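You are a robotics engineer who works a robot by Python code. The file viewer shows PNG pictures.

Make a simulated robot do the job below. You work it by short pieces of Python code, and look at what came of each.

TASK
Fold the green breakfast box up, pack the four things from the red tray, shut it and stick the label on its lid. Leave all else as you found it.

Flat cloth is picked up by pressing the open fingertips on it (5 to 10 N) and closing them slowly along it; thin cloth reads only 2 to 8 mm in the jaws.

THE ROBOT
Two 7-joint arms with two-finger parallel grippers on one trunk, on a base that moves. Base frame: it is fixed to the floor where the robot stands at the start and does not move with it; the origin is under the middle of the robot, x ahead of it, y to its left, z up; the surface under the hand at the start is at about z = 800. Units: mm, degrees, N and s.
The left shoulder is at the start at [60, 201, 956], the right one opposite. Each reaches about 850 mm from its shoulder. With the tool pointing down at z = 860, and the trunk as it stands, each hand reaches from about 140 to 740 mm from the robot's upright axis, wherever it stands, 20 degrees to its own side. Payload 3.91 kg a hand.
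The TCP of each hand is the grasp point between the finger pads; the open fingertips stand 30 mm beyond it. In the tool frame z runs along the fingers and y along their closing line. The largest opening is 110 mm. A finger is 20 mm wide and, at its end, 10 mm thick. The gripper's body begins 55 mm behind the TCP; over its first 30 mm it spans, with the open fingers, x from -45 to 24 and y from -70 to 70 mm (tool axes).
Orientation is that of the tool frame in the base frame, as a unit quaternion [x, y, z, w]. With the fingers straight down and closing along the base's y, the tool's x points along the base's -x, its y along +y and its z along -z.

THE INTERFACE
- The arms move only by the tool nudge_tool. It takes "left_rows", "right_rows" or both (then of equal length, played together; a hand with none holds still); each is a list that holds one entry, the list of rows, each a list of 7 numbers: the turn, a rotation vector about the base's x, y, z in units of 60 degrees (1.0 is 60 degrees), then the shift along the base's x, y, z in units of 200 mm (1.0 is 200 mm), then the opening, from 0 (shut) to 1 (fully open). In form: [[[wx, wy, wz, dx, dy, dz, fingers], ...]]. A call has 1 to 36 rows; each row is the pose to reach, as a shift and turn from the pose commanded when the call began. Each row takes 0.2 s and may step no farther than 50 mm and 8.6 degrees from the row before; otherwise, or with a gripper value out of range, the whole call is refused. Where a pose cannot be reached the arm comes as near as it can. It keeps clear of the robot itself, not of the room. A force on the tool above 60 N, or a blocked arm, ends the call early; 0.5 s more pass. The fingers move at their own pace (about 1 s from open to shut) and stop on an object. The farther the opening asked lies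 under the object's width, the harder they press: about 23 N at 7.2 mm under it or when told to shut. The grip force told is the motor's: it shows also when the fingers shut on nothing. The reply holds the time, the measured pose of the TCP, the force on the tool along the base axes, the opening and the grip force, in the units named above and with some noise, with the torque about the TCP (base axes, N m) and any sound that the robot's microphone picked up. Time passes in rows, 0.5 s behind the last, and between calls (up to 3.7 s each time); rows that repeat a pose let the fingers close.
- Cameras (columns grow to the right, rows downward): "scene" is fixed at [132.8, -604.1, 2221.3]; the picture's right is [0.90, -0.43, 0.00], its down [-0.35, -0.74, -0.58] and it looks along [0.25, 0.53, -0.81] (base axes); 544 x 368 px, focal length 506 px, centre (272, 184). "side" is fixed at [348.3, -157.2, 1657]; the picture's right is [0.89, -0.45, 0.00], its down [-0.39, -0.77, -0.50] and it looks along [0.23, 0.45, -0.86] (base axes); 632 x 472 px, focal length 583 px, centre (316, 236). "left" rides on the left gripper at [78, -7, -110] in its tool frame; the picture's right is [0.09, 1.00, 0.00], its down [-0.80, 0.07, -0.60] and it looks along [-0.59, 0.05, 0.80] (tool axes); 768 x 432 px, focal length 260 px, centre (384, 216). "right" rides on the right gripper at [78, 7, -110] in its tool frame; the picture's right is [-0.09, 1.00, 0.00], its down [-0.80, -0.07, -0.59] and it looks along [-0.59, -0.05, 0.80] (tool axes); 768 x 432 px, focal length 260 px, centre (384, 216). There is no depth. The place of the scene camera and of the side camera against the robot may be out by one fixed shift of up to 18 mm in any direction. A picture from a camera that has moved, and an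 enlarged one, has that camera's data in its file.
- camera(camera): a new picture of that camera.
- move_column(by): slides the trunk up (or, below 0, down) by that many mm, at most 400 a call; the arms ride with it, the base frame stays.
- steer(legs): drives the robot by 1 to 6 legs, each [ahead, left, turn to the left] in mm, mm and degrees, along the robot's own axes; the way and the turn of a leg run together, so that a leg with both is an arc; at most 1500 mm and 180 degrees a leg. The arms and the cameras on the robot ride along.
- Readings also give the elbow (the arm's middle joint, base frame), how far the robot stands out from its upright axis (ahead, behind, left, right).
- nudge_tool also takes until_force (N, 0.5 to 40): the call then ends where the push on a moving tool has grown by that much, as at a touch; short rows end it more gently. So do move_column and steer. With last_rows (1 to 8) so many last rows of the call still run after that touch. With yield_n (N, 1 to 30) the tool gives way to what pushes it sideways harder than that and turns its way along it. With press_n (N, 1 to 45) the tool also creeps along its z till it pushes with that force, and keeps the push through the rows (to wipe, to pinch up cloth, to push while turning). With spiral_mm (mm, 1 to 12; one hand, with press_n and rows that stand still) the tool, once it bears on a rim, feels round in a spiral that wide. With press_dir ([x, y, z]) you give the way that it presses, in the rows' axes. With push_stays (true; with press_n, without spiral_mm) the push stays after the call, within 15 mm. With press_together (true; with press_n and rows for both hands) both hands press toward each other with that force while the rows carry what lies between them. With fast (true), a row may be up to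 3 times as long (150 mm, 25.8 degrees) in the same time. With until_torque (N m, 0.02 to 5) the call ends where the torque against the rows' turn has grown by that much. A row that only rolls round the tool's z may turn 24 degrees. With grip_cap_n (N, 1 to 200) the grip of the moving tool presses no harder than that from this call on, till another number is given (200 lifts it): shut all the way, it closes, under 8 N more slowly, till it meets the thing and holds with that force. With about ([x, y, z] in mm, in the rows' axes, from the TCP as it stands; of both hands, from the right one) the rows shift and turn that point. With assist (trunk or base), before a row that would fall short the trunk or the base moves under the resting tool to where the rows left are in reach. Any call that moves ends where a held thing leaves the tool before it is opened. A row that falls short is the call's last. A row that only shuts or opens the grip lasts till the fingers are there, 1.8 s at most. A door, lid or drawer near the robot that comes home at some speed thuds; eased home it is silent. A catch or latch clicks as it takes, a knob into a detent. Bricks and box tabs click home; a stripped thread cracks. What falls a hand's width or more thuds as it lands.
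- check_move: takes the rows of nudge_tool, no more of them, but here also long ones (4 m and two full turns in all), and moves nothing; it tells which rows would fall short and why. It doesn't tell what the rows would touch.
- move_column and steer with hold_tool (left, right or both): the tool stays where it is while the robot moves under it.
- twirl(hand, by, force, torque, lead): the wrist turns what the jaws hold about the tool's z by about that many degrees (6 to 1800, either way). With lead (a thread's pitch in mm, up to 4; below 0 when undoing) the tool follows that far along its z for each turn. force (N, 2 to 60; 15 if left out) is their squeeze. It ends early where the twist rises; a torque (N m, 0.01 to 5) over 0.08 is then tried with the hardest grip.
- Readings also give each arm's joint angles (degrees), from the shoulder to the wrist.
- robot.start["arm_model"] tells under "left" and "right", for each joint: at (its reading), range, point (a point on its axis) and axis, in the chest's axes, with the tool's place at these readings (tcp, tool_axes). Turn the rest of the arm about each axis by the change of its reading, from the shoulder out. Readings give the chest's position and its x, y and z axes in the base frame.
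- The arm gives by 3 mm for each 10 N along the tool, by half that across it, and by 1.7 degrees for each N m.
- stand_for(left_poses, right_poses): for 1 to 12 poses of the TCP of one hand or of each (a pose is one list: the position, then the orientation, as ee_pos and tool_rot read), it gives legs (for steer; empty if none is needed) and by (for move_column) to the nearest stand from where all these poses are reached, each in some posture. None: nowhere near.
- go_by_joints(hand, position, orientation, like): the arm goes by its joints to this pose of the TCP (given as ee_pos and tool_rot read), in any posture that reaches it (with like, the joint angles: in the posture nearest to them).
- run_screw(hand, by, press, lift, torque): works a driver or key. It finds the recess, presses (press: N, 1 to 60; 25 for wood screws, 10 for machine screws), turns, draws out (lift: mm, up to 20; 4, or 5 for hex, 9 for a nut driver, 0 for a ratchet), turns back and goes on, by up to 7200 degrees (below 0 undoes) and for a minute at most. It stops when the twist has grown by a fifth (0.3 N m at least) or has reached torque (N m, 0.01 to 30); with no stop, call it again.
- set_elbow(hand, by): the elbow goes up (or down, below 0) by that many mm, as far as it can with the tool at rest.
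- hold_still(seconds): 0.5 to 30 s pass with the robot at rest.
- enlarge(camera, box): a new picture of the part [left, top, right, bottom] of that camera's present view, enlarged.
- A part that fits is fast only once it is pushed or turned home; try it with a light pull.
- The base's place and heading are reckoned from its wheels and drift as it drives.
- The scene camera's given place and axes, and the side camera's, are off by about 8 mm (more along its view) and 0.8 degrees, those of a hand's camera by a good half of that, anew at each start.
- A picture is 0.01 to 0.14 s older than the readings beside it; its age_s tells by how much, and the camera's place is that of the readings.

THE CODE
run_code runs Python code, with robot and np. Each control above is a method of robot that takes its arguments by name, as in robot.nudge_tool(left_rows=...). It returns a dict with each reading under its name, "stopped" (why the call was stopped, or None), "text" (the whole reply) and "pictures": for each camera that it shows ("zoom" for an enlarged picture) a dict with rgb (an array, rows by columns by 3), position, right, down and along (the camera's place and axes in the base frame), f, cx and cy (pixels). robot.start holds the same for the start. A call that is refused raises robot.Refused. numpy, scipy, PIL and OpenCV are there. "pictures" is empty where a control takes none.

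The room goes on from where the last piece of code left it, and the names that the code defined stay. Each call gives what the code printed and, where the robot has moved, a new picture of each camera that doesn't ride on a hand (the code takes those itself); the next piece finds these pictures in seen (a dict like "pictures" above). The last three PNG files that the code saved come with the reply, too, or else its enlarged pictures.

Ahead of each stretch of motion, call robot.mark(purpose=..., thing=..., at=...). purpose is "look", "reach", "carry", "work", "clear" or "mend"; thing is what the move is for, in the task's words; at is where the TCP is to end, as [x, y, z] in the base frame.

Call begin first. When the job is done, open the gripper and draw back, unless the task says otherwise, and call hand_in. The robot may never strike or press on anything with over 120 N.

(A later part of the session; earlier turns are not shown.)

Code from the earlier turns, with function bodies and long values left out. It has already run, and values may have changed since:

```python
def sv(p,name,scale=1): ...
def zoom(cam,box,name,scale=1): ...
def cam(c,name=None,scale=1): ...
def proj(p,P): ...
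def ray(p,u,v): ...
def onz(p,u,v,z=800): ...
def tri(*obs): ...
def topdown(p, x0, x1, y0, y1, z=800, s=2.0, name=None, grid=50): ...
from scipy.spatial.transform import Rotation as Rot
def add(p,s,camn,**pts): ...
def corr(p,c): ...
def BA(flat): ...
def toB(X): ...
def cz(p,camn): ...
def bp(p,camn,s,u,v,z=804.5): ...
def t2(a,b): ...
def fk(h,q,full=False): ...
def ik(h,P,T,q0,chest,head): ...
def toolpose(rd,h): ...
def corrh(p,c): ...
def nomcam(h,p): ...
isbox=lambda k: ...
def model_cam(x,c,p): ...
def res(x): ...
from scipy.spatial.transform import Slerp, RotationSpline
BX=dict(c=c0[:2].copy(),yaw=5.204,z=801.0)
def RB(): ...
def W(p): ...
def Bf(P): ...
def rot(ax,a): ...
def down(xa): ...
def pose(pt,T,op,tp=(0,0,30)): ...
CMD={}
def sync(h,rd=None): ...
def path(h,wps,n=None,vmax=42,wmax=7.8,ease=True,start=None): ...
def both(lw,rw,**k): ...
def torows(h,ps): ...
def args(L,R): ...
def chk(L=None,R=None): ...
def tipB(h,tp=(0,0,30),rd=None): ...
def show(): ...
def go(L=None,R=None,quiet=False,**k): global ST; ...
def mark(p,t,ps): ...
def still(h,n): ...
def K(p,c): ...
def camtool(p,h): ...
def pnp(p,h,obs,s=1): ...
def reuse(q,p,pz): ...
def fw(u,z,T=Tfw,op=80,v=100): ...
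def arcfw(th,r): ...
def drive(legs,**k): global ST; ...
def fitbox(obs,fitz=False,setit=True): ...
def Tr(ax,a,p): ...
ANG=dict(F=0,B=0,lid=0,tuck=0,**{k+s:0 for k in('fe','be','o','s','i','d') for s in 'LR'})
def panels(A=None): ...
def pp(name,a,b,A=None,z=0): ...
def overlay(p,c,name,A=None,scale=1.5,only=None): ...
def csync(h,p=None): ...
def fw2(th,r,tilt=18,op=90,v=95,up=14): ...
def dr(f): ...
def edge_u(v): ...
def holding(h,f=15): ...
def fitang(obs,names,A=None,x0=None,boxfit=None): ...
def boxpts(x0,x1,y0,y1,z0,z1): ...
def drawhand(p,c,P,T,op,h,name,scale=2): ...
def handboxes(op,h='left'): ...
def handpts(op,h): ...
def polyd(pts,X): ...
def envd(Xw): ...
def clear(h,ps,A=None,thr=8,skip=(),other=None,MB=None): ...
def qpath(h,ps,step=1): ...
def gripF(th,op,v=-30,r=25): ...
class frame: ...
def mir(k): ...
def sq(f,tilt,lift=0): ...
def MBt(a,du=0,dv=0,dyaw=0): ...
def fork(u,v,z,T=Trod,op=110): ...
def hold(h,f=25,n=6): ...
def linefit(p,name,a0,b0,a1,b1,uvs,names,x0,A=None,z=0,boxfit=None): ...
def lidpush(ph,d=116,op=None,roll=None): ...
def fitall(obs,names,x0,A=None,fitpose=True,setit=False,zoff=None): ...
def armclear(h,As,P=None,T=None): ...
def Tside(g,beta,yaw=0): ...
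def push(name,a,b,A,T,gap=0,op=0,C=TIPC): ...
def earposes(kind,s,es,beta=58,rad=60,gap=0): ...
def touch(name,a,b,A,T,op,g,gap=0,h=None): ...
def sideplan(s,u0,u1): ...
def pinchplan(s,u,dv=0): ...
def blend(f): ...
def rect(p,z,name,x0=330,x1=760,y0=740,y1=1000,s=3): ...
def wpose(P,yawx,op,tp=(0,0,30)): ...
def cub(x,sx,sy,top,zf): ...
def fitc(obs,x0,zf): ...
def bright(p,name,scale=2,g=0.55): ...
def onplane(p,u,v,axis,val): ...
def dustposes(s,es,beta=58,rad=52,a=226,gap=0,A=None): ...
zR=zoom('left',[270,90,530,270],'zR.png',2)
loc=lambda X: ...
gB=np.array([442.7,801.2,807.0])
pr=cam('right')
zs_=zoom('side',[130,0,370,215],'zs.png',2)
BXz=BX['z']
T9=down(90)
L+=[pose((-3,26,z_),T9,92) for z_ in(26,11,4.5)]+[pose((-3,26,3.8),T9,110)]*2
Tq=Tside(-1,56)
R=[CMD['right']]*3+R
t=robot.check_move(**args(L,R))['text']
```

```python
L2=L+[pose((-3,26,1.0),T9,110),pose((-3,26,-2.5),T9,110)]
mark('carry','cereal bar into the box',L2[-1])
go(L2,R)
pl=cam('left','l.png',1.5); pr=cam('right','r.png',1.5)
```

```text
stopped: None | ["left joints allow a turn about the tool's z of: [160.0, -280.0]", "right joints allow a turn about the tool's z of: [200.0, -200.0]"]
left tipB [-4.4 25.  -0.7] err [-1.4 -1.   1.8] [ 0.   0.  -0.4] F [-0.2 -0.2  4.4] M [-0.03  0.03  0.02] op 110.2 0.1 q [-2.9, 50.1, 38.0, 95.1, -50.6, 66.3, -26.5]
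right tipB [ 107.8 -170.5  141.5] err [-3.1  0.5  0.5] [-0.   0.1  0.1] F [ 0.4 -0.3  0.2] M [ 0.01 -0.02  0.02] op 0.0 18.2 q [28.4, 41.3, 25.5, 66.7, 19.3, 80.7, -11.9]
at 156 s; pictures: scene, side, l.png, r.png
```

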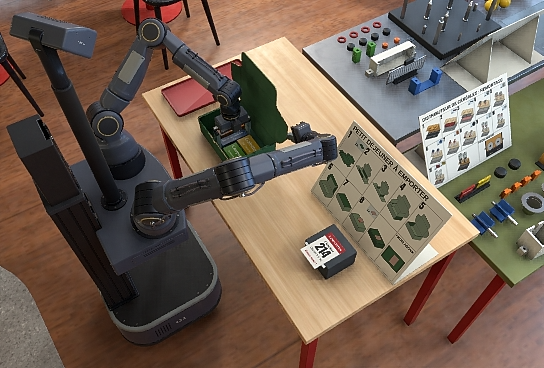

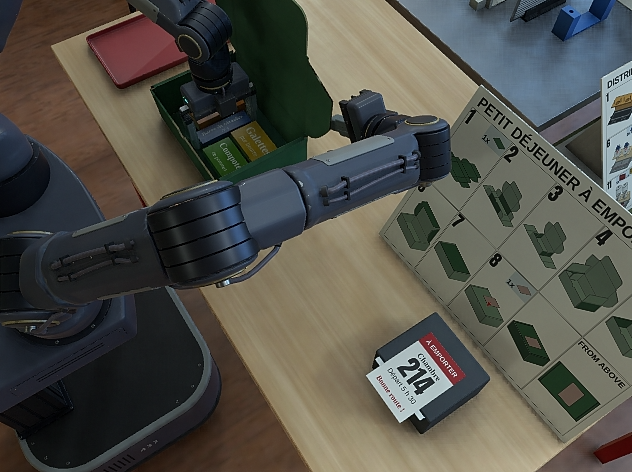

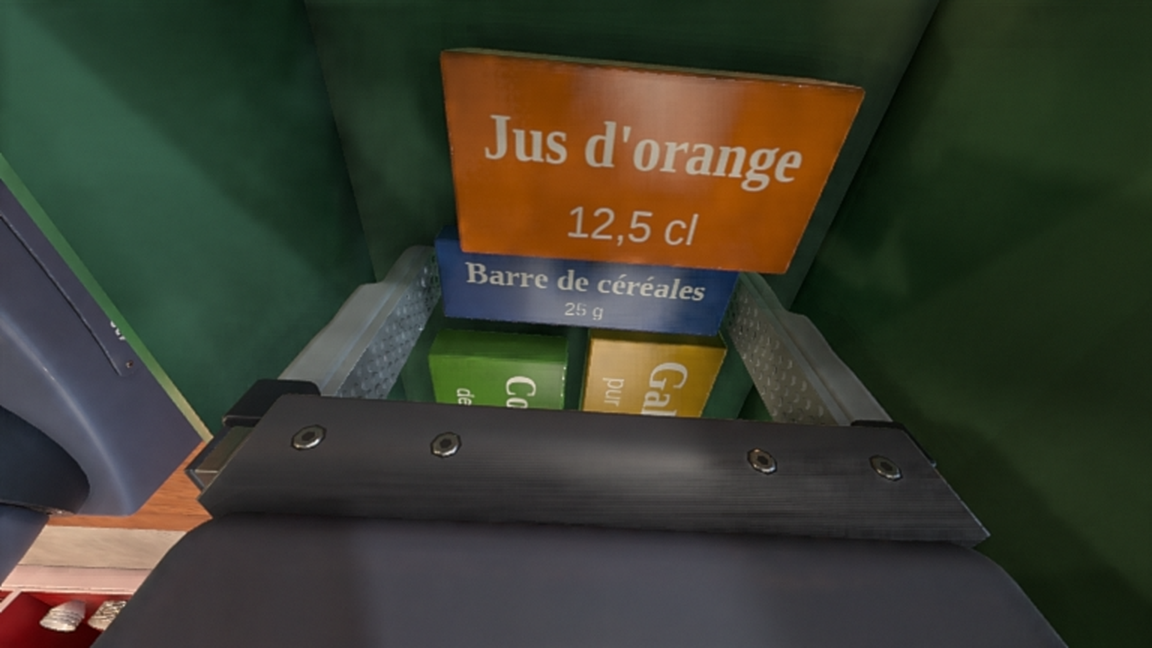

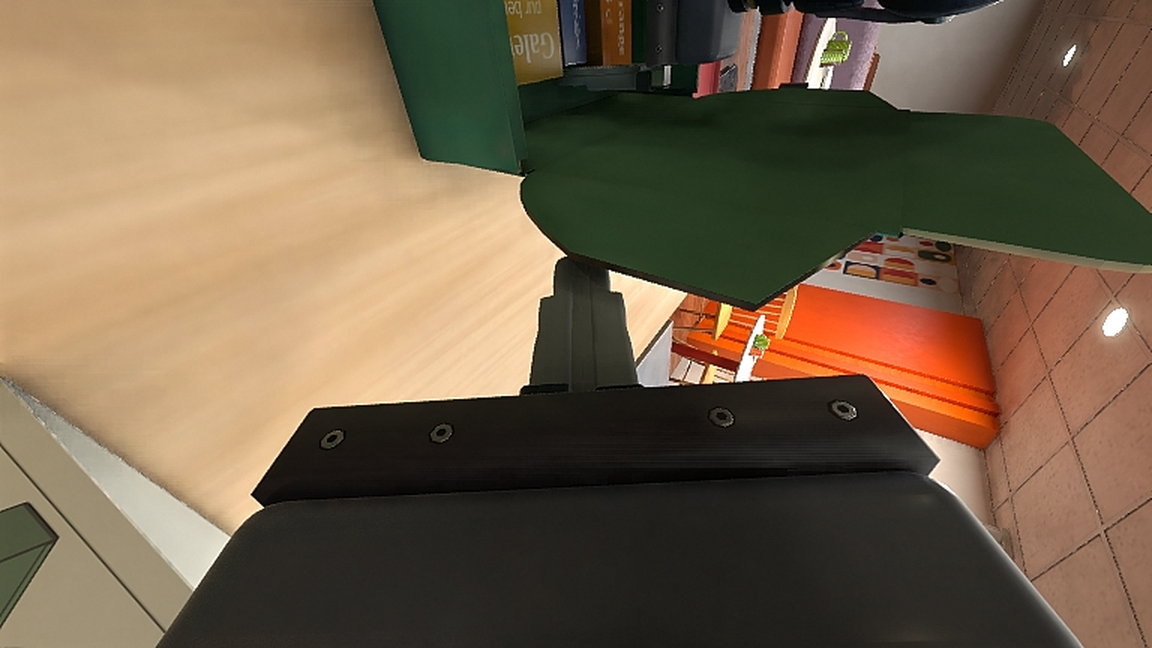

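```python
mark('work','green breakfast box: hold it down',CMD['left'])
hold('left',25,4)
P_,T_=camtool(pr,'right'); print(Bf(P_+T_@[0,0,30]))
CMD['right']=(CMD['right'][0]+RB()@[-2,0,0],CMD['right'][1],0)
DE=[3,15,30,45,60,75,90,105,120]
DR=[push('dR',a_,-(118+r_),{'dR':e},Tq) for e,a_,r_ in zip(DE,[219,214,212,212,212,212,213,214,216],[48,47,47,48,50,52,52,52,53])]
R=path('right',DR,n=11)
print([ (Bf(p+t@[0,0,30]).round(0).tolist()) for p,t,o in R])
clear('right',DR,[{'dR':e} for e in DE],thr=25,skip=('dR',),other=[CMD['left']])
holding('left')
mark('work','right flap of the lid: fold it in',R[-1])
go(None,R+[R[-1]])
pr=cam('right'); overlay(pr,'right','r.png',{'dR':120},only=['lid','tuck','dR','dL','sR'])
zs_=zoom('side',[130,0,370,215],'zs.png',2); overlay(zs_,'side','zs.png',{'dR':120},scale=2,only=['base','lid','tuck','dR','dL'])
```

```text
stopped: None | ['left_mean force: [-2.21, 1.52, 20.49]', 'left_still pressing with: 25', 'right_mean force: [-0.08, 0.39, -0.32]', "left joints allow a turn about the tool's z of: [160.0, -280.0]"]
left tipB [-4.4 25.  -0.9] err [0. 0. 0.] [0. 0. 0.] F [-3.2  2.8 27.3] M [0.1  0.17 0.  ] op 110.2 0.0 q [-3.0, 50.3, 37.9, 94.8, -50.6, 66.3, -26.7]
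right tipB [ 107.6 -169.6  139.5] err [-3.4  1.4 -1.5] [-0.  0.  0.] F [ 0.2 -0.6 -0.1] M [ 0.02 -0.    0.  ] op 0.0 17.7 q [28.4, 41.5, 25.5, 66.5, 19.2, 80.7, -11.9]
[ 110.39973618 -168.92203821  141.4820912 ]
[[105.0, -168.0, 136.0], [96.0, -167.0, 130.0], [85.0, -166.0, 127.0], [72.0, -163.0, 127.0], [61.0, -157.0, 128.0], [51.0, -149.0, 129.0], [44.0, -139.0, 129.0], [41.0, -127.0, 130.0], [40.0, -115.0, 131.0], [41.0, -106.0, 132.0], [41.0, -100.0, 133.0]]
right near: {}
stopped: None | ['left_still pressing with: 25', "right joints allow a turn about the tool's z of: [200.0, -220.0]"]
left tipB [-4.4 24.9 -0.9] err [-1.4 -1.1  7.3] [ 0.   0.  -0.4] F [-3.8  4.2 25.8] M [0.1  0.19 0.03] op 110.2 0.2 q [-3.0, 50.3, 37.9, 94.8, -50.6, 66.3, -26.7]
right tipB [  39.4 -102.2  132.1] err [-2.2 -2.  -0.9] [-0.2 -0.1 -0.3] F [ 0.7 -5.8  0.3] M [-0.08 -0.01 -0.05] op 0.0 18.2 q [28.6, 31.1, 28.1, 90.5, 23.7, 65.6, -14.2]
zs.png (472, 632, 3) {'position': array([ 348.3, -157.2, 1657. ]), 'right': array([ 0.8918, -0.4524,  0.    ]), 'down': array([-0.391 , -0.7708, -0.503 ]), 'along': array([ 0.2275,  0.4486, -0.8643]), 'f': 1279.8, 'cx': 460.9, 'cy': 518.1, 'age_s': 0.064}
at 159 s; pictures: scene, side, r.png, zs.png
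```

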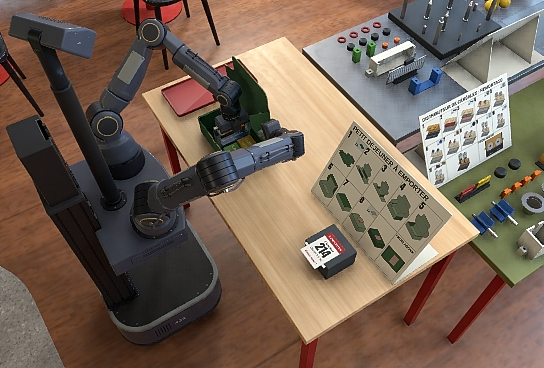

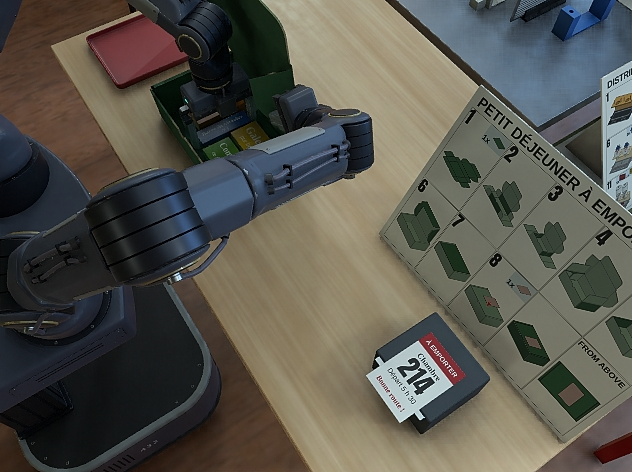

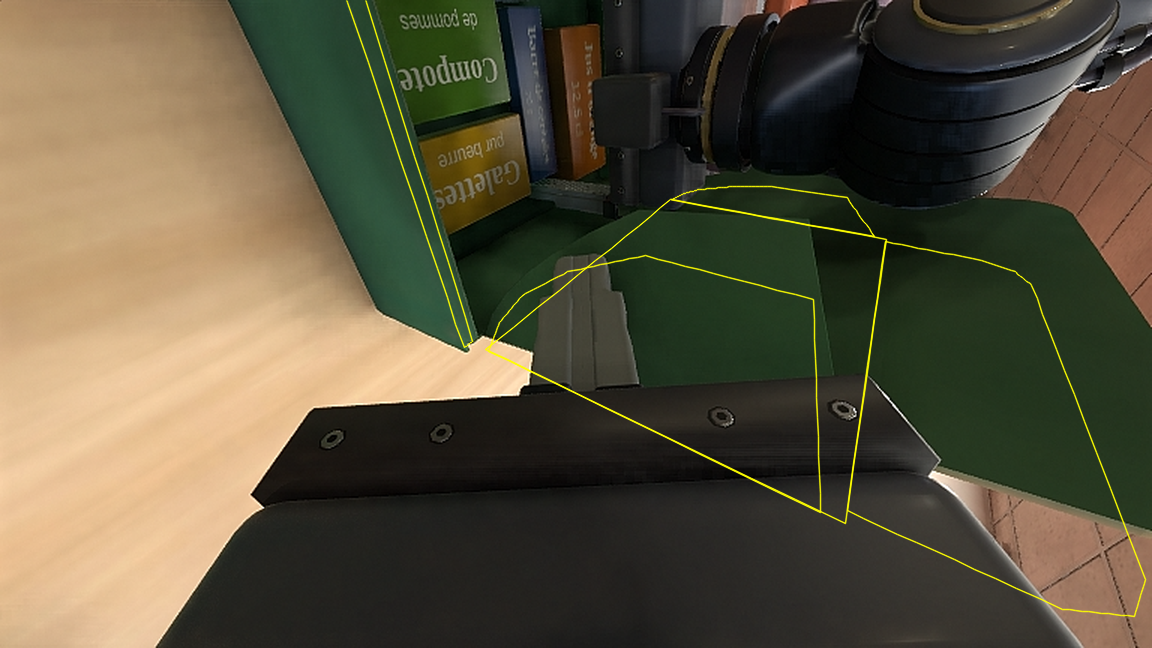

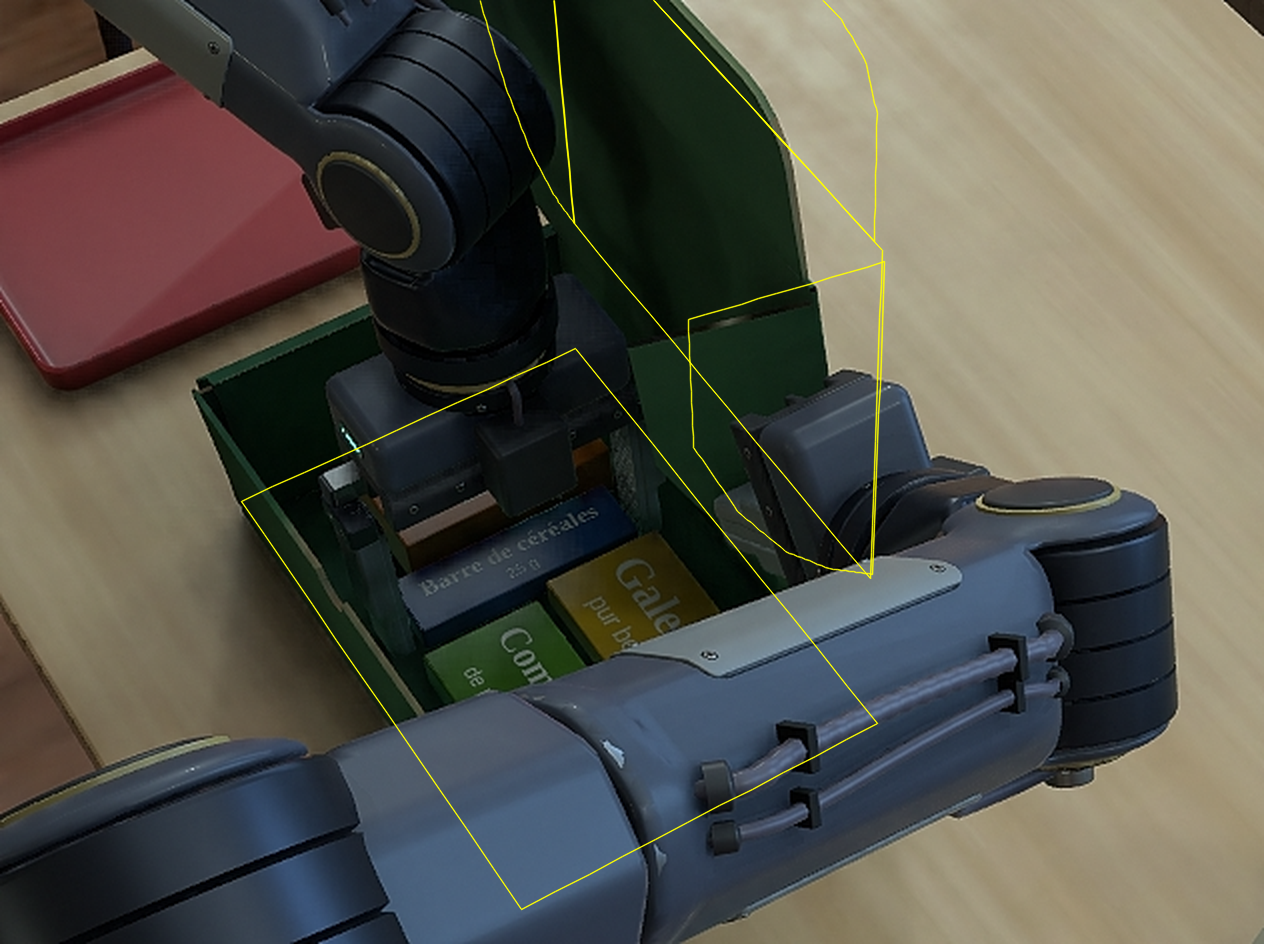

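```python
kr=K(pr,'right'); ks=K(zs_,'side')
ob=[(ks,'lid',326.7,-118,815/2,283/2),(ks,'dR',295,-185.5,629/2,350/2),(kr,'dR',295,-185.5,808/1.5,220/1.5,-2.6),(kr,'dR',234,-185.5,640/1.5,210/1.5,-2.6),(ks,'dR',234,-185.5,660/2,465/2)]
x=fitall(ob,['lid','dR'],[10,120],False,False)
x=fitall(ob,['lid','dR','B'],[10,120,86],False,False)
```

```text
pose [511.5 550.6   7. ] {'lid': 11.6, 'dR': 129.4} res [-3.8, 5.8, 3.3, 1.2, -14.5, 7.4, -10.3, 10.8, 5.1, -0.8]
pose [511.5 550.5   7. ] {'lid': -3.0, 'dR': 127.7, 'B': 95.4} res [-1.8, 3.4, -0.0, -1.5, -0.8, 4.8, -4.1, -0.3, -4.3, 0.5]
at 159 s; pictures: none, as the robot has not moved
```

```python
R=path('right',[pose((43,-91,135),Tside(-1,61),0),pose((47,-82,138),Tside(-1,65),0)],n=3)
clear('right',R,{'B':93,'lid':0,'dR':140},thr=25,skip=('dR',),other=[CMD['left']])
mark('work','right flap of the lid: crease it',R[-1])
go(None,R+[R[-1]]*2)
pr=cam('right'); overlay(pr,'right','r.png',{'dR':140,'B':90,'lid':0},only=['lid','tuck','dR','dL','sR'])
zs_=zoom('side',[130,0,370,215],'zs.png',2)
```

```text
right near: {'tip+/lid': (17.3, 2), 'tip-/lid': (17.8, 2), 'fin+/lid': (16.7, 2), 'fin-/lid': (17.5, 2), 'body/lid': (16.1, 2), 'car+/lid': (22.2, 2)}
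stopped: None | ['left_mean force: [-3.8, 4.08, 25.79]', 'left_still pressing with: 25', 'right_mean force: [0.05, -8.23, -0.38]', "right joints allow a turn about the tool's z of: [200.0, -220.0]"]
left tipB [-4.2 25.1 -0.9] err [-1.2 -1.   7.3] [ 0.1 -0.1 -0.3] F [-3.   3.7 25.4] M [0.11 0.2  0.01] op 110.2 0.0 q [-3.0, 50.3, 37.9, 94.7, -50.6, 66.4, -26.6]
right tipB [ 45.1 -85.9 138.7] err [-2.2 -3.9  0.8] [-0.2 -0.1 -0.4] F [-1.4 -6.6 -1.2] M [-0.02  0.01 -0.03] op 0.0 18.0 q [31.6, 35.1, 31.1, 90.7, 30.3, 65.3, -19.1]
zs.png (472, 632, 3) {'position': array([ 348.3, -157.2, 1657. ]), 'right': array([ 0.8918, -0.4524,  0.    ]), 'down': array([-0.391 , -0.7708, -0.503 ]), 'along': array([ 0.2275,  0.4486, -0.8643]), 'f': 1279.8, 'cx': 460.9, 'cy': 518.1, 'age_s': 0.114}
at 160 s; pictures: scene, side, r.png, zs.png
```

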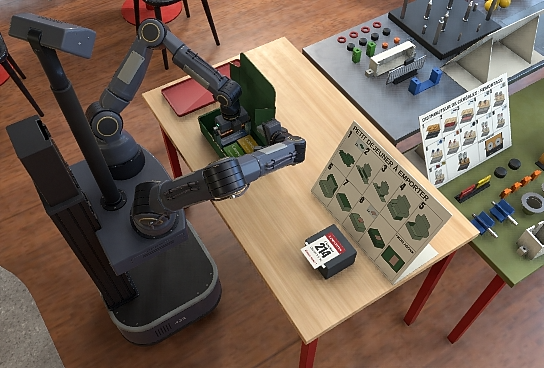

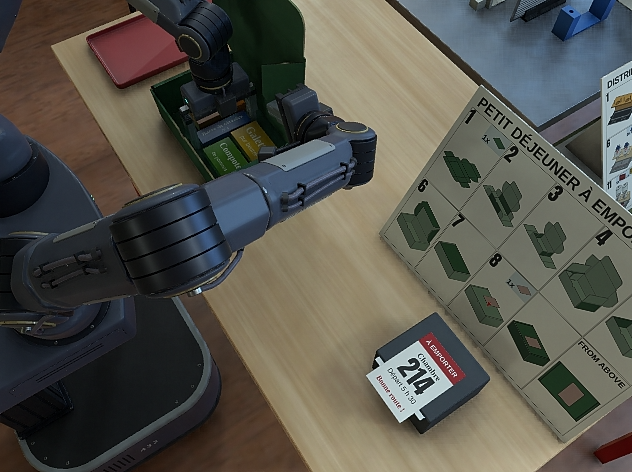

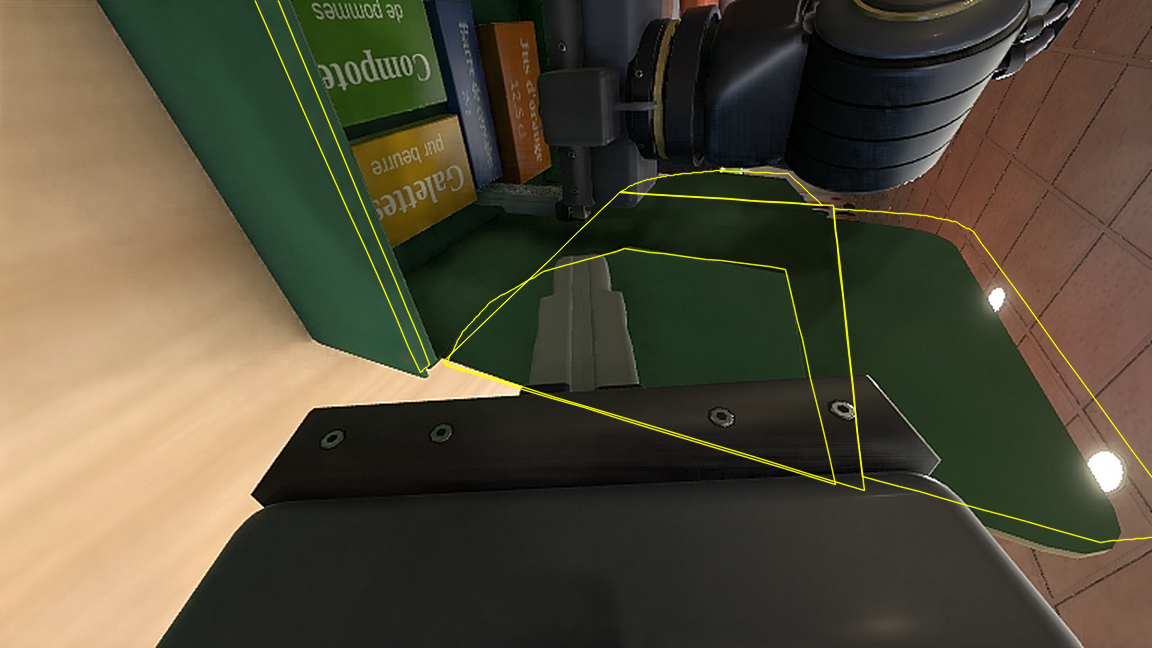

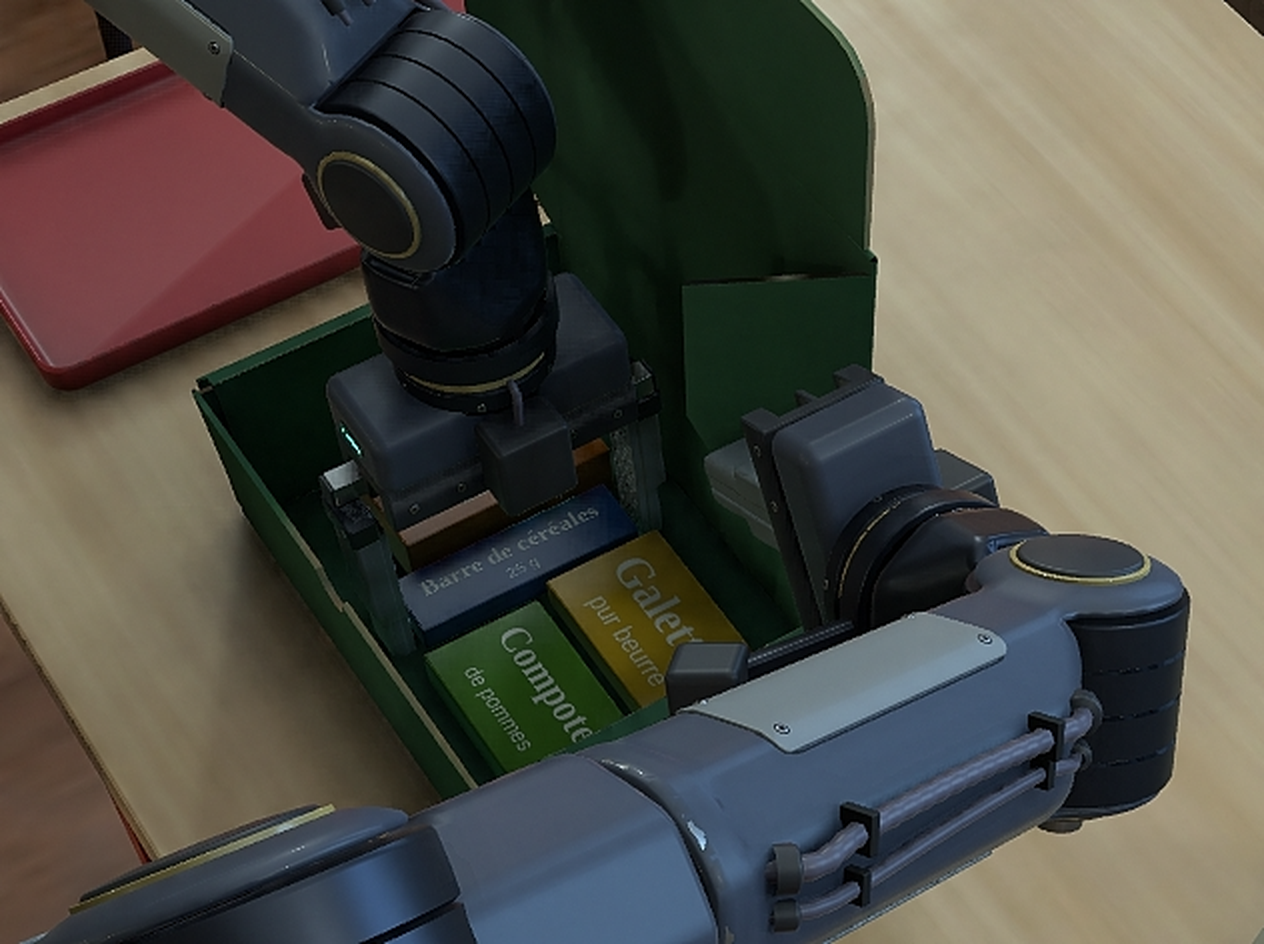

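```python
kr=K(pr,'right'); ks=K(zs_,'side')
ob=[(ks,'lid',326.7,-118,876/2,259/2,-1.3),(ks,'dR',295,-185.5,682/2,286/2,-1.3),(ks,'dR',234,-185.5,686/2,418/2,-1.3)]
x=fitall(ob,['lid','dR'],[0,135],{'B':90},False)
x=fitall(ob,['lid','dR','B'],[0,135,88],None,False)
z=zoom('right',[260,100,620,280],'z.png',2); bright(z,'z.png')
```

```text
pose [511.5 550.5   7. ] {'lid': -3.3, 'dR': 138.5} res [-1.1, 0.7, 2.0, 2.0, 2.5, 0.0]
pose [511.5 550.5   7. ] {'lid': -8.8, 'dR': 138.8, 'B': 93.6} res [-0.4, 1.0, 1.5, 0.8, -0.4, -0.2]
z.png (432, 768, 3) {'position': array([ 504.9,  339.7, 1007.2]), 'right': array([0.0371, 0.4318, 0.9012]), 'down': array([ 0.861 , -0.4716,  0.1905]), 'along': array([ 0.5072,  0.7689, -0.3893]), 'f': 554.4, 'cx': 264.5, 'cy': 271.5, 'age_s': 0.031}
at 160 s; pictures: z.png
```

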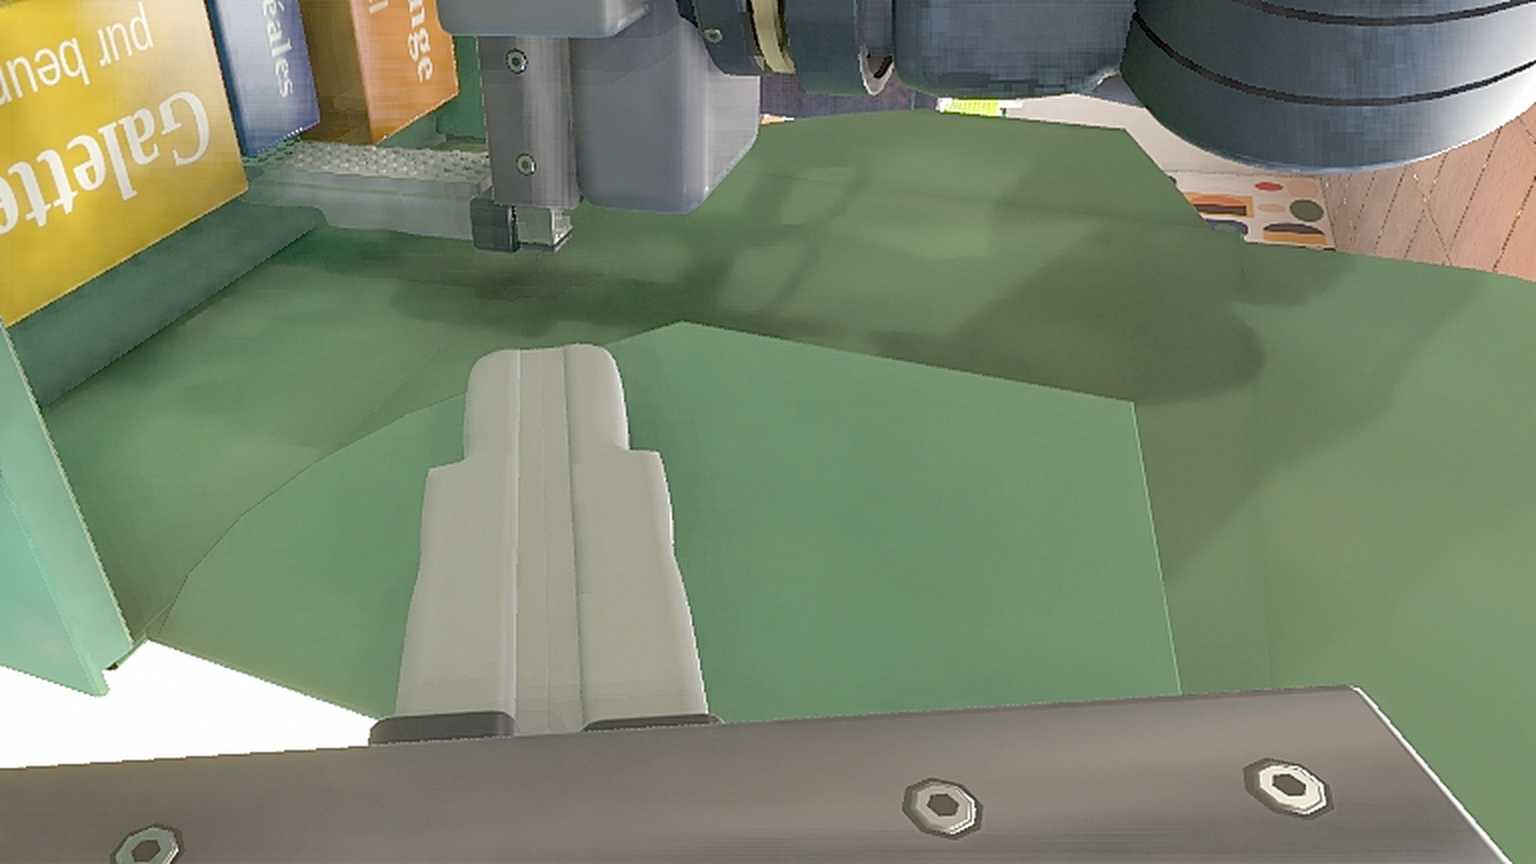

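```python
ANG.update(B=88,lid=0,dR=90)
T27=down(270)
def Tmix(Ta,Tb,f): return Slerp([0,1],Rot.from_matrix([Ta,Tb]))([f]).as_matrix()[0]
Tq1=Tside(1,56); Ta=Tside(-1,65)
Lw=[pose((-4.4,25,20),T9,110),pose((-4.4,26,60),T9,110),pose((-6,45,100),Tmix(T9,Tq1,.05),100),pose((-5,130,118),Tmix(T9,Tq1,.3),50),pose((20,205,130),Tmix(T9,Tq1,.58),0),pose((78,222,136),Tmix(T9,Tq1,.88),0),pose((111,204,137),Tq1,0),pose((113,186,135),Tq1,0),pose((110,168,133),Tq1,0)]
Rw=[pose((42,-112,137),Ta,0),pose((30,-140,136),Tmix(Ta,T27,.05),0),pose((-10,-140,132),Tmix(Ta,T27,.2),20),pose((-35,-95,122),Tmix(Ta,T27,.5),70),pose((-22,-25,106),Tmix(Ta,T27,.83),110),pose((-6,15,88),T27,110),pose((-4.4,20,48),T27,110)]
L,R=both(Lw,Rw,wmax=7.9)
print(len(L))
clear('left',L,thr=18,other=R); clear('right',R[2:],thr=18,other=L[2:])
qpath('left',L,3); qpath('right',R,3)
print(robot.check_move(**args(L,R))['text'])
for a,b in zip(L,R): print(Bf(a[0]+a[1]@[0,0,30]).round(0),round(a[2]),Bf(b[0]+b[1]@[0,0,30]).round(0),round(b[2]),'wrists',np.linalg.norm(a[0]+a[1]@[0,0,-205]-b[0]-b[1]@[0,0,-205]).round(0))
```

```text
17
left near: {'tip+/base': (17.1, 0), 'tip-/base': (17.1, 0), 'tip-/F': (14.6, 0), 'fin-/F': (12.3, 0), 'car+/B': (17.9, 0), 'car+/lid': (17.1, 0), 'car-/F': (13.9, 0), 'body/lid': (17.4, 4), 'body/tuck': (17.4, 4), 'body/dL': (8.6, 6), 'sb/dL': (17.0, 7), 'tip+/dL': (11.4, 16), 'tip-/dL': (10.9, 16), 'fin+/dL': (11.9, 16), 'fin-/dL': (10.8, 16)}
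right near: {'tip+/dR': (14.3, 0), 'sb/dR': (0.0, 6), 'tip-/sR': (17.4, 6), 'tip-/dR': (17.9, 6), 'fin-/dR': (0.0, 7), 'car-/dR': (0.0, 7), 'body/dR': (0.0, 7), 'wrist/dR': (13.8, 8), 'tip+/F': (16.7, 14), 'fin+/F': (14.5, 14)}
([-0.0, 41.0, 44.0, 89.0, -40.0, 78.0, -31.0], np.float64(0.0))
([17.0, 34.0, 45.0, 89.0, -25.0, 79.0, -33.0], np.float64(0.0))
([31.0, 34.0, 44.0, 82.0, -12.0, 84.0, -33.0], np.float64(0.0))
([36.0, 39.0, 41.0, 73.0, -2.0, 86.0, -23.0], np.float64(0.0))
([35.0, 45.0, 40.0, 65.0, 8.0, 81.0, -8.0], np.float64(0.0))
([35.0, 32.0, 30.0, 89.0, 22.0, 76.0, -27.0], np.float64(0.0))
([30.0, 27.0, 32.0, 93.0, 10.0, 76.0, -35.0], np.float64(0.0))
([18.0, 28.0, 34.0, 93.0, -4.0, 74.0, -35.0], np.float64(0.0))
([4.0, 33.0, 34.0, 91.0, -20.0, 74.0, -34.0], np.float64(0.0))
([-11.0, 40.0, 32.0, 88.0, -36.0, 74.0, -34.0], np.float64(0.0))
every row is in reach
[-4. 25. 17.] 110 [  43. -106.  137.] 0 wrists 348.0
[-4. 26. 59.] 110 [  28. -140.  136.] 0 wrists 379.0
[-6. 43. 99.] 101 [   8. -140.  134.] 8 wrists 398.0
[ -7.  67. 108.] 88 [ -10. -140.  132.] 20 wrists 423.0
[ -7.  95. 113.] 71 [ -21. -136.  130.] 31 wrists 448.0
[ -6. 122. 117.] 55 [ -29. -125.  128.] 44 wrists 466.0
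[ -2. 147. 121.] 39 [ -34. -111.  125.] 56 wrists 478.0
[  4. 171. 125.] 21 [-35. -98. 123.] 68 wrists 489.0
[ 12. 192. 128.] 6 [-34. -85. 120.] 78 wrists 497.0
[ 20. 206. 130.] 0 [-31. -71. 117.] 90 wrists 495.0
[ 31. 214. 132.] 0 [-28. -55. 113.] 100 wrists 487.0
[ 46. 220. 133.] 0 [-25. -39. 110.] 108 wrists 476.0
[ 63. 223. 135.] 0 [-21. -23. 105.] 110 wrists 462.0
[ 81. 221. 136.] 0 [-15.  -3. 100.] 110 wrists 439.0
[105. 210. 137.] 0 [-7. 13. 91.] 110 wrists 412.0
[113. 187. 135.] 0 [-5. 19. 70.] 110 wrists 384.0
[110. 168. 133.] 0 [-4. 20. 48.] 110 wrists 362.0
at 160 s; pictures: scene, side
```

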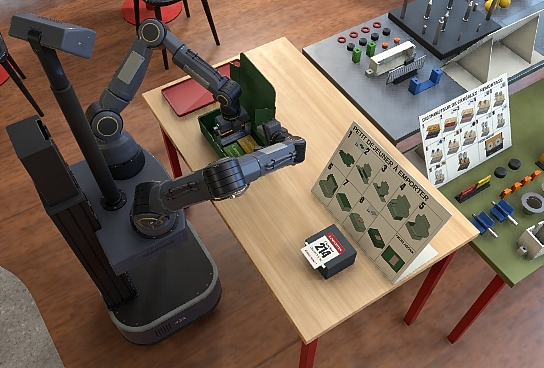

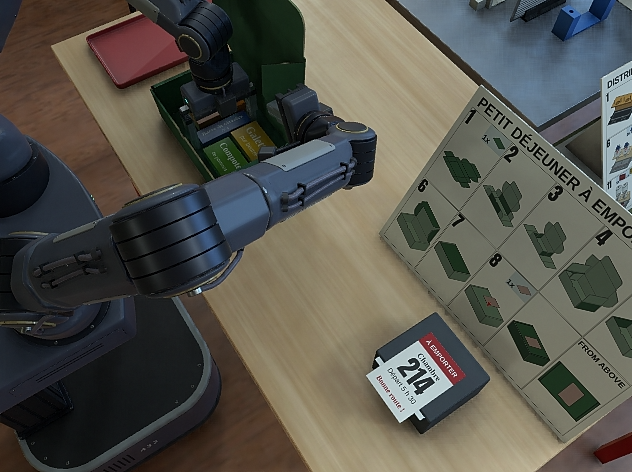

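```python
Lw=[pose((-4.4,25,20),T9,110),pose((-5,26,60),T9,110),pose((-14,45,100),Tmix(T9,Tq1,.06),100),pose((-20,130,118),Tmix(T9,Tq1,.3),50),pose((10,205,130),Tmix(T9,Tq1,.58),0),pose((76,224,136),Tmix(T9,Tq1,.88),0),pose((111,205,137),Tq1,0),pose((113,186,135),Tq1,0),pose((110,168,133),Tq1,0)]
Rw=[pose((28,-141,136),Tmix(Ta,T27,.05),0),pose((-30,-138,132),Tmix(Ta,T27,.2),0),pose((-68,-90,124),Tmix(Ta,T27,.47),40),pose((-48,-20,110),Tmix(Ta,T27,.8),100),pose((-8,16,92),T27,110),pose((-4.4,20,48),T27,110)]
r0=[pose((45,-98,138),Ta,0),pose((40,-120,137),Ta,0)]
Lp=path('left',Lw,n=16); Rp=path('right',Rw,n=16,start=r0[-1])
L=[CMD['left']]*2+Lp; R=r0+Rp
clear('left',L,thr=18,other=R); clear('right',R[2:],thr=22,other=L[2:])
t=robot.check_move(**args(L,R))['text']; print(t)
for ps in(L,R):
    print(max(np.degrees(Rot.from_matrix(b[1]@a[1].T).magnitude()) for a,b in zip(ps,ps[1:])),max(np.linalg.norm(b[0]-a[0]) for a,b in zip(ps,ps[1:])))
```

```text
left near: {'tip+/table': (-5.6, 0), 'tip+/base': (0.0, 0), 'tip-/table': (-5.6, 0), 'tip-/base': (0.0, 0), 'tip-/F': (14.7, 0), 'fin+/base': (16.8, 0), 'fin+/B': (17.3, 0), 'fin-/base': (16.8, 0), 'fin-/F': (11.9, 0), 'car+/B': (14.8, 0), 'car+/lid': (15.7, 1), 'car-/F': (10.9, 0), 'tip+/dL': (11.4, 17), 'tip-/dL': (10.9, 17), 'fin+/dL': (11.9, 17), 'fin-/dL': (10.8, 17)}
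right near: {'tip+/dR': (15.9, 0), 'tip-/dR': (20.5, 0), 'sb/dR': (18.4, 7), 'body/dR': (0.8, 8), 'car-/dR': (19.4, 8), 'tip+/F': (16.7, 15), 'car-/lid': (18.2, 15), 'fin+/F': (14.5, 15), 'fin-/B': (20.7, 15), 'fin-/lid': (20.9, 15)}
every row is in reach
8.395181056262789 45.12553293256269
7.744910106667747 28.81438190112355
at 160 s; pictures: scene, side
```

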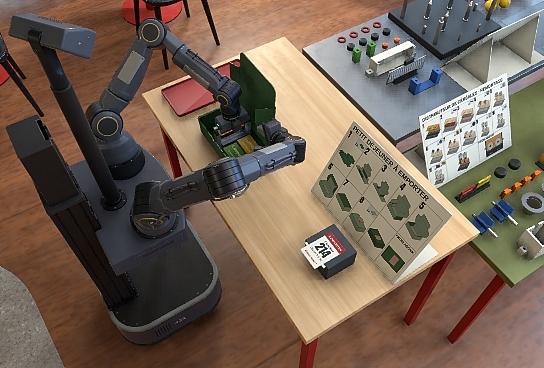

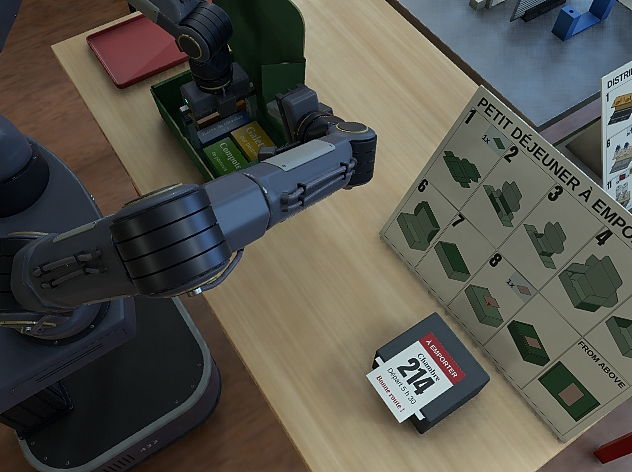

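```python
Rw=[pose((28,-141,136),Tmix(Ta,T27,.05),0),pose((-30,-136,132),Tmix(Ta,T27,.18),0),pose((-72,-72,125),Tmix(Ta,T27,.38),25),pose((-66,-5,114),Tmix(Ta,T27,.68),85),pose((-36,17,101),Tmix(Ta,T27,.93),110),pose((-7,20,84),T27,110),pose((-4.4,20,48),T27,110)]
Rp=path('right',Rw,n=16,start=r0[-1]); R=r0+Rp
import io,contextlib
def nearest(h,ps,**k):
    b=io.StringIO()
    with contextlib.redirect_stdout(b): clear(h,ps,**k)
    s=b.getvalue(); print(s,end=''); d=eval(s.split('near:')[1]); return min([v[0] for v in d.values()]+[99])
m=nearest('right',R[2:],thr=22,other=L[2:])
t=robot.check_move(**args(L,R))['text']; print(t)
assert m>11 and t.startswith('every')
mark('reach','left flap of the lid (right hand comes to hold the box)',L[-1])
go(L,R)
pr=cam('right','r.png',1.5); pl=cam('left'); overlay(pl,'left','l.png',only=['lid','tuck','dR','dL','sL','sR'])
zs_=zoom('side',[130,0,370,215],'zs.png',2)
```

```text
right near: {'tip+/dR': (15.9, 0), 'tip-/dR': (20.5, 0), 'sb/dR': (19.6, 5), 'body/dR': (7.5, 7), 'tip+/F': (16.7, 15), 'car-/lid': (18.2, 15), 'fin+/F': (14.5, 15), 'fin-/B': (20.7, 15), 'fin-/lid': (20.9, 15)}
every row is in reach
Traceback (most recent call last):
  File "code107", line 11, in <module>
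    assert m>11 and t.startswith('every')
           ^^^^^^^^^^^^^^^^^^^^^^^^^^^^^^
AssertionError
at 160 s; pictures: scene, side
```

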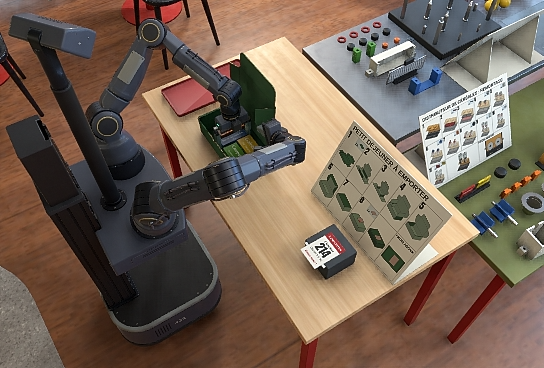

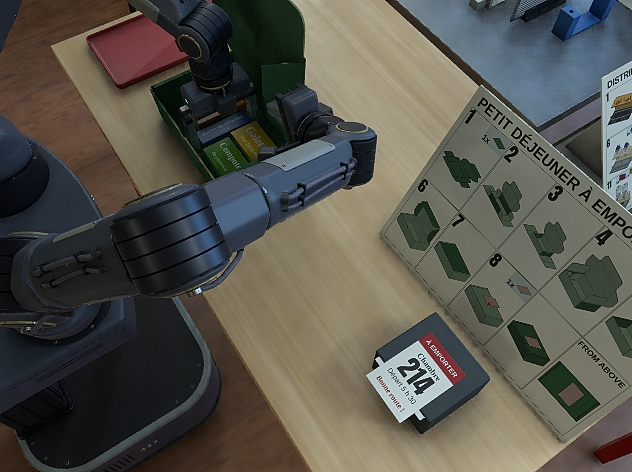

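```python
Tr_=lambda b,r: rot('x',b)@down(180+r)
Rw=[pose((28,-141,136),Tr_(62,2),0),pose((-32,-134,132),Tr_(54,12),0),pose((-66,-72,125),Tr_(41,32),25),pose((-58,-8,114),Tr_(22,60),85),pose((-32,16,101),Tr_(5,83),110),pose((-7,20,84),T27,110),pose((-4.4,20,48),T27,110)]
Rp=path('right',Rw,n=16,start=r0[-1]); R=r0+Rp
m=nearest('right',R[2:],thr=22,other=L[2:])
t=robot.check_move(**args(L,R))['text']; print(t)
print(max(np.degrees(Rot.from_matrix(b[1]@a[1].T).magnitude()) for a,b in zip(R,R[1:])))
assert m>11 and t.startswith('every')
mark('reach','left flap of the lid (right hand comes to hold the box)',L[-1])
go(L,R)
pr=cam('right','r.png',1.5); pl=cam('left'); overlay(pl,'left','l.png',only=['lid','tuck','dR','dL','sL','sR'])
zs_=zoom('side',[130,0,370,215],'zs.png',2)
```

```text
right near: {'tip+/dR': (16.7, 0), 'tip-/dR': (21.4, 0), 'tip+/F': (16.7, 15), 'car-/lid': (18.2, 15), 'fin+/F': (14.5, 15), 'fin-/B': (20.7, 15), 'fin-/lid': (20.9, 15)}
every row is in reach
7.984141890762678
stopped: None | ["left joints allow a turn about the tool's z of: [200.0, -190.0]", "right joints allow a turn about the tool's z of: [280.0, -150.0]"]
left tipB [108.9 168.  130. ] err [-1.1 -0.  -3. ] [ 0.1 -0.   0. ] F [-0.5  0.3  0. ] M [-0.01  0.03  0.  ] op 0.0 18.7 q [32.2, 44.5, 38.9, 70.9, 10.1, 73.3, -5.1]
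right tipB [-3.5 18.8 47.6] err [ 0.8 -1.2 -0.4] [-0.  -0.2 -0.1] F [-0.2  0.2  0.2] M [-0.01 -0.02  0.02] op 110.4 0.0 q [-10.6, 43.6, 30.8, 91.5, -40.0, 68.5, -32.2]
zs.png (472, 632, 3) {'position': array([ 348.3, -157.2, 1657. ]), 'right': array([ 0.8918, -0.4524,  0.    ]), 'down': array([-0.391 , -0.7708, -0.503 ]), 'along': array([ 0.2275,  0.4486, -0.8643]), 'f': 1279.8, 'cx': 460.9, 'cy': 518.1, 'age_s': 0.066}
at 165 s; pictures: scene, side, r.png, l.png, zs.png
```

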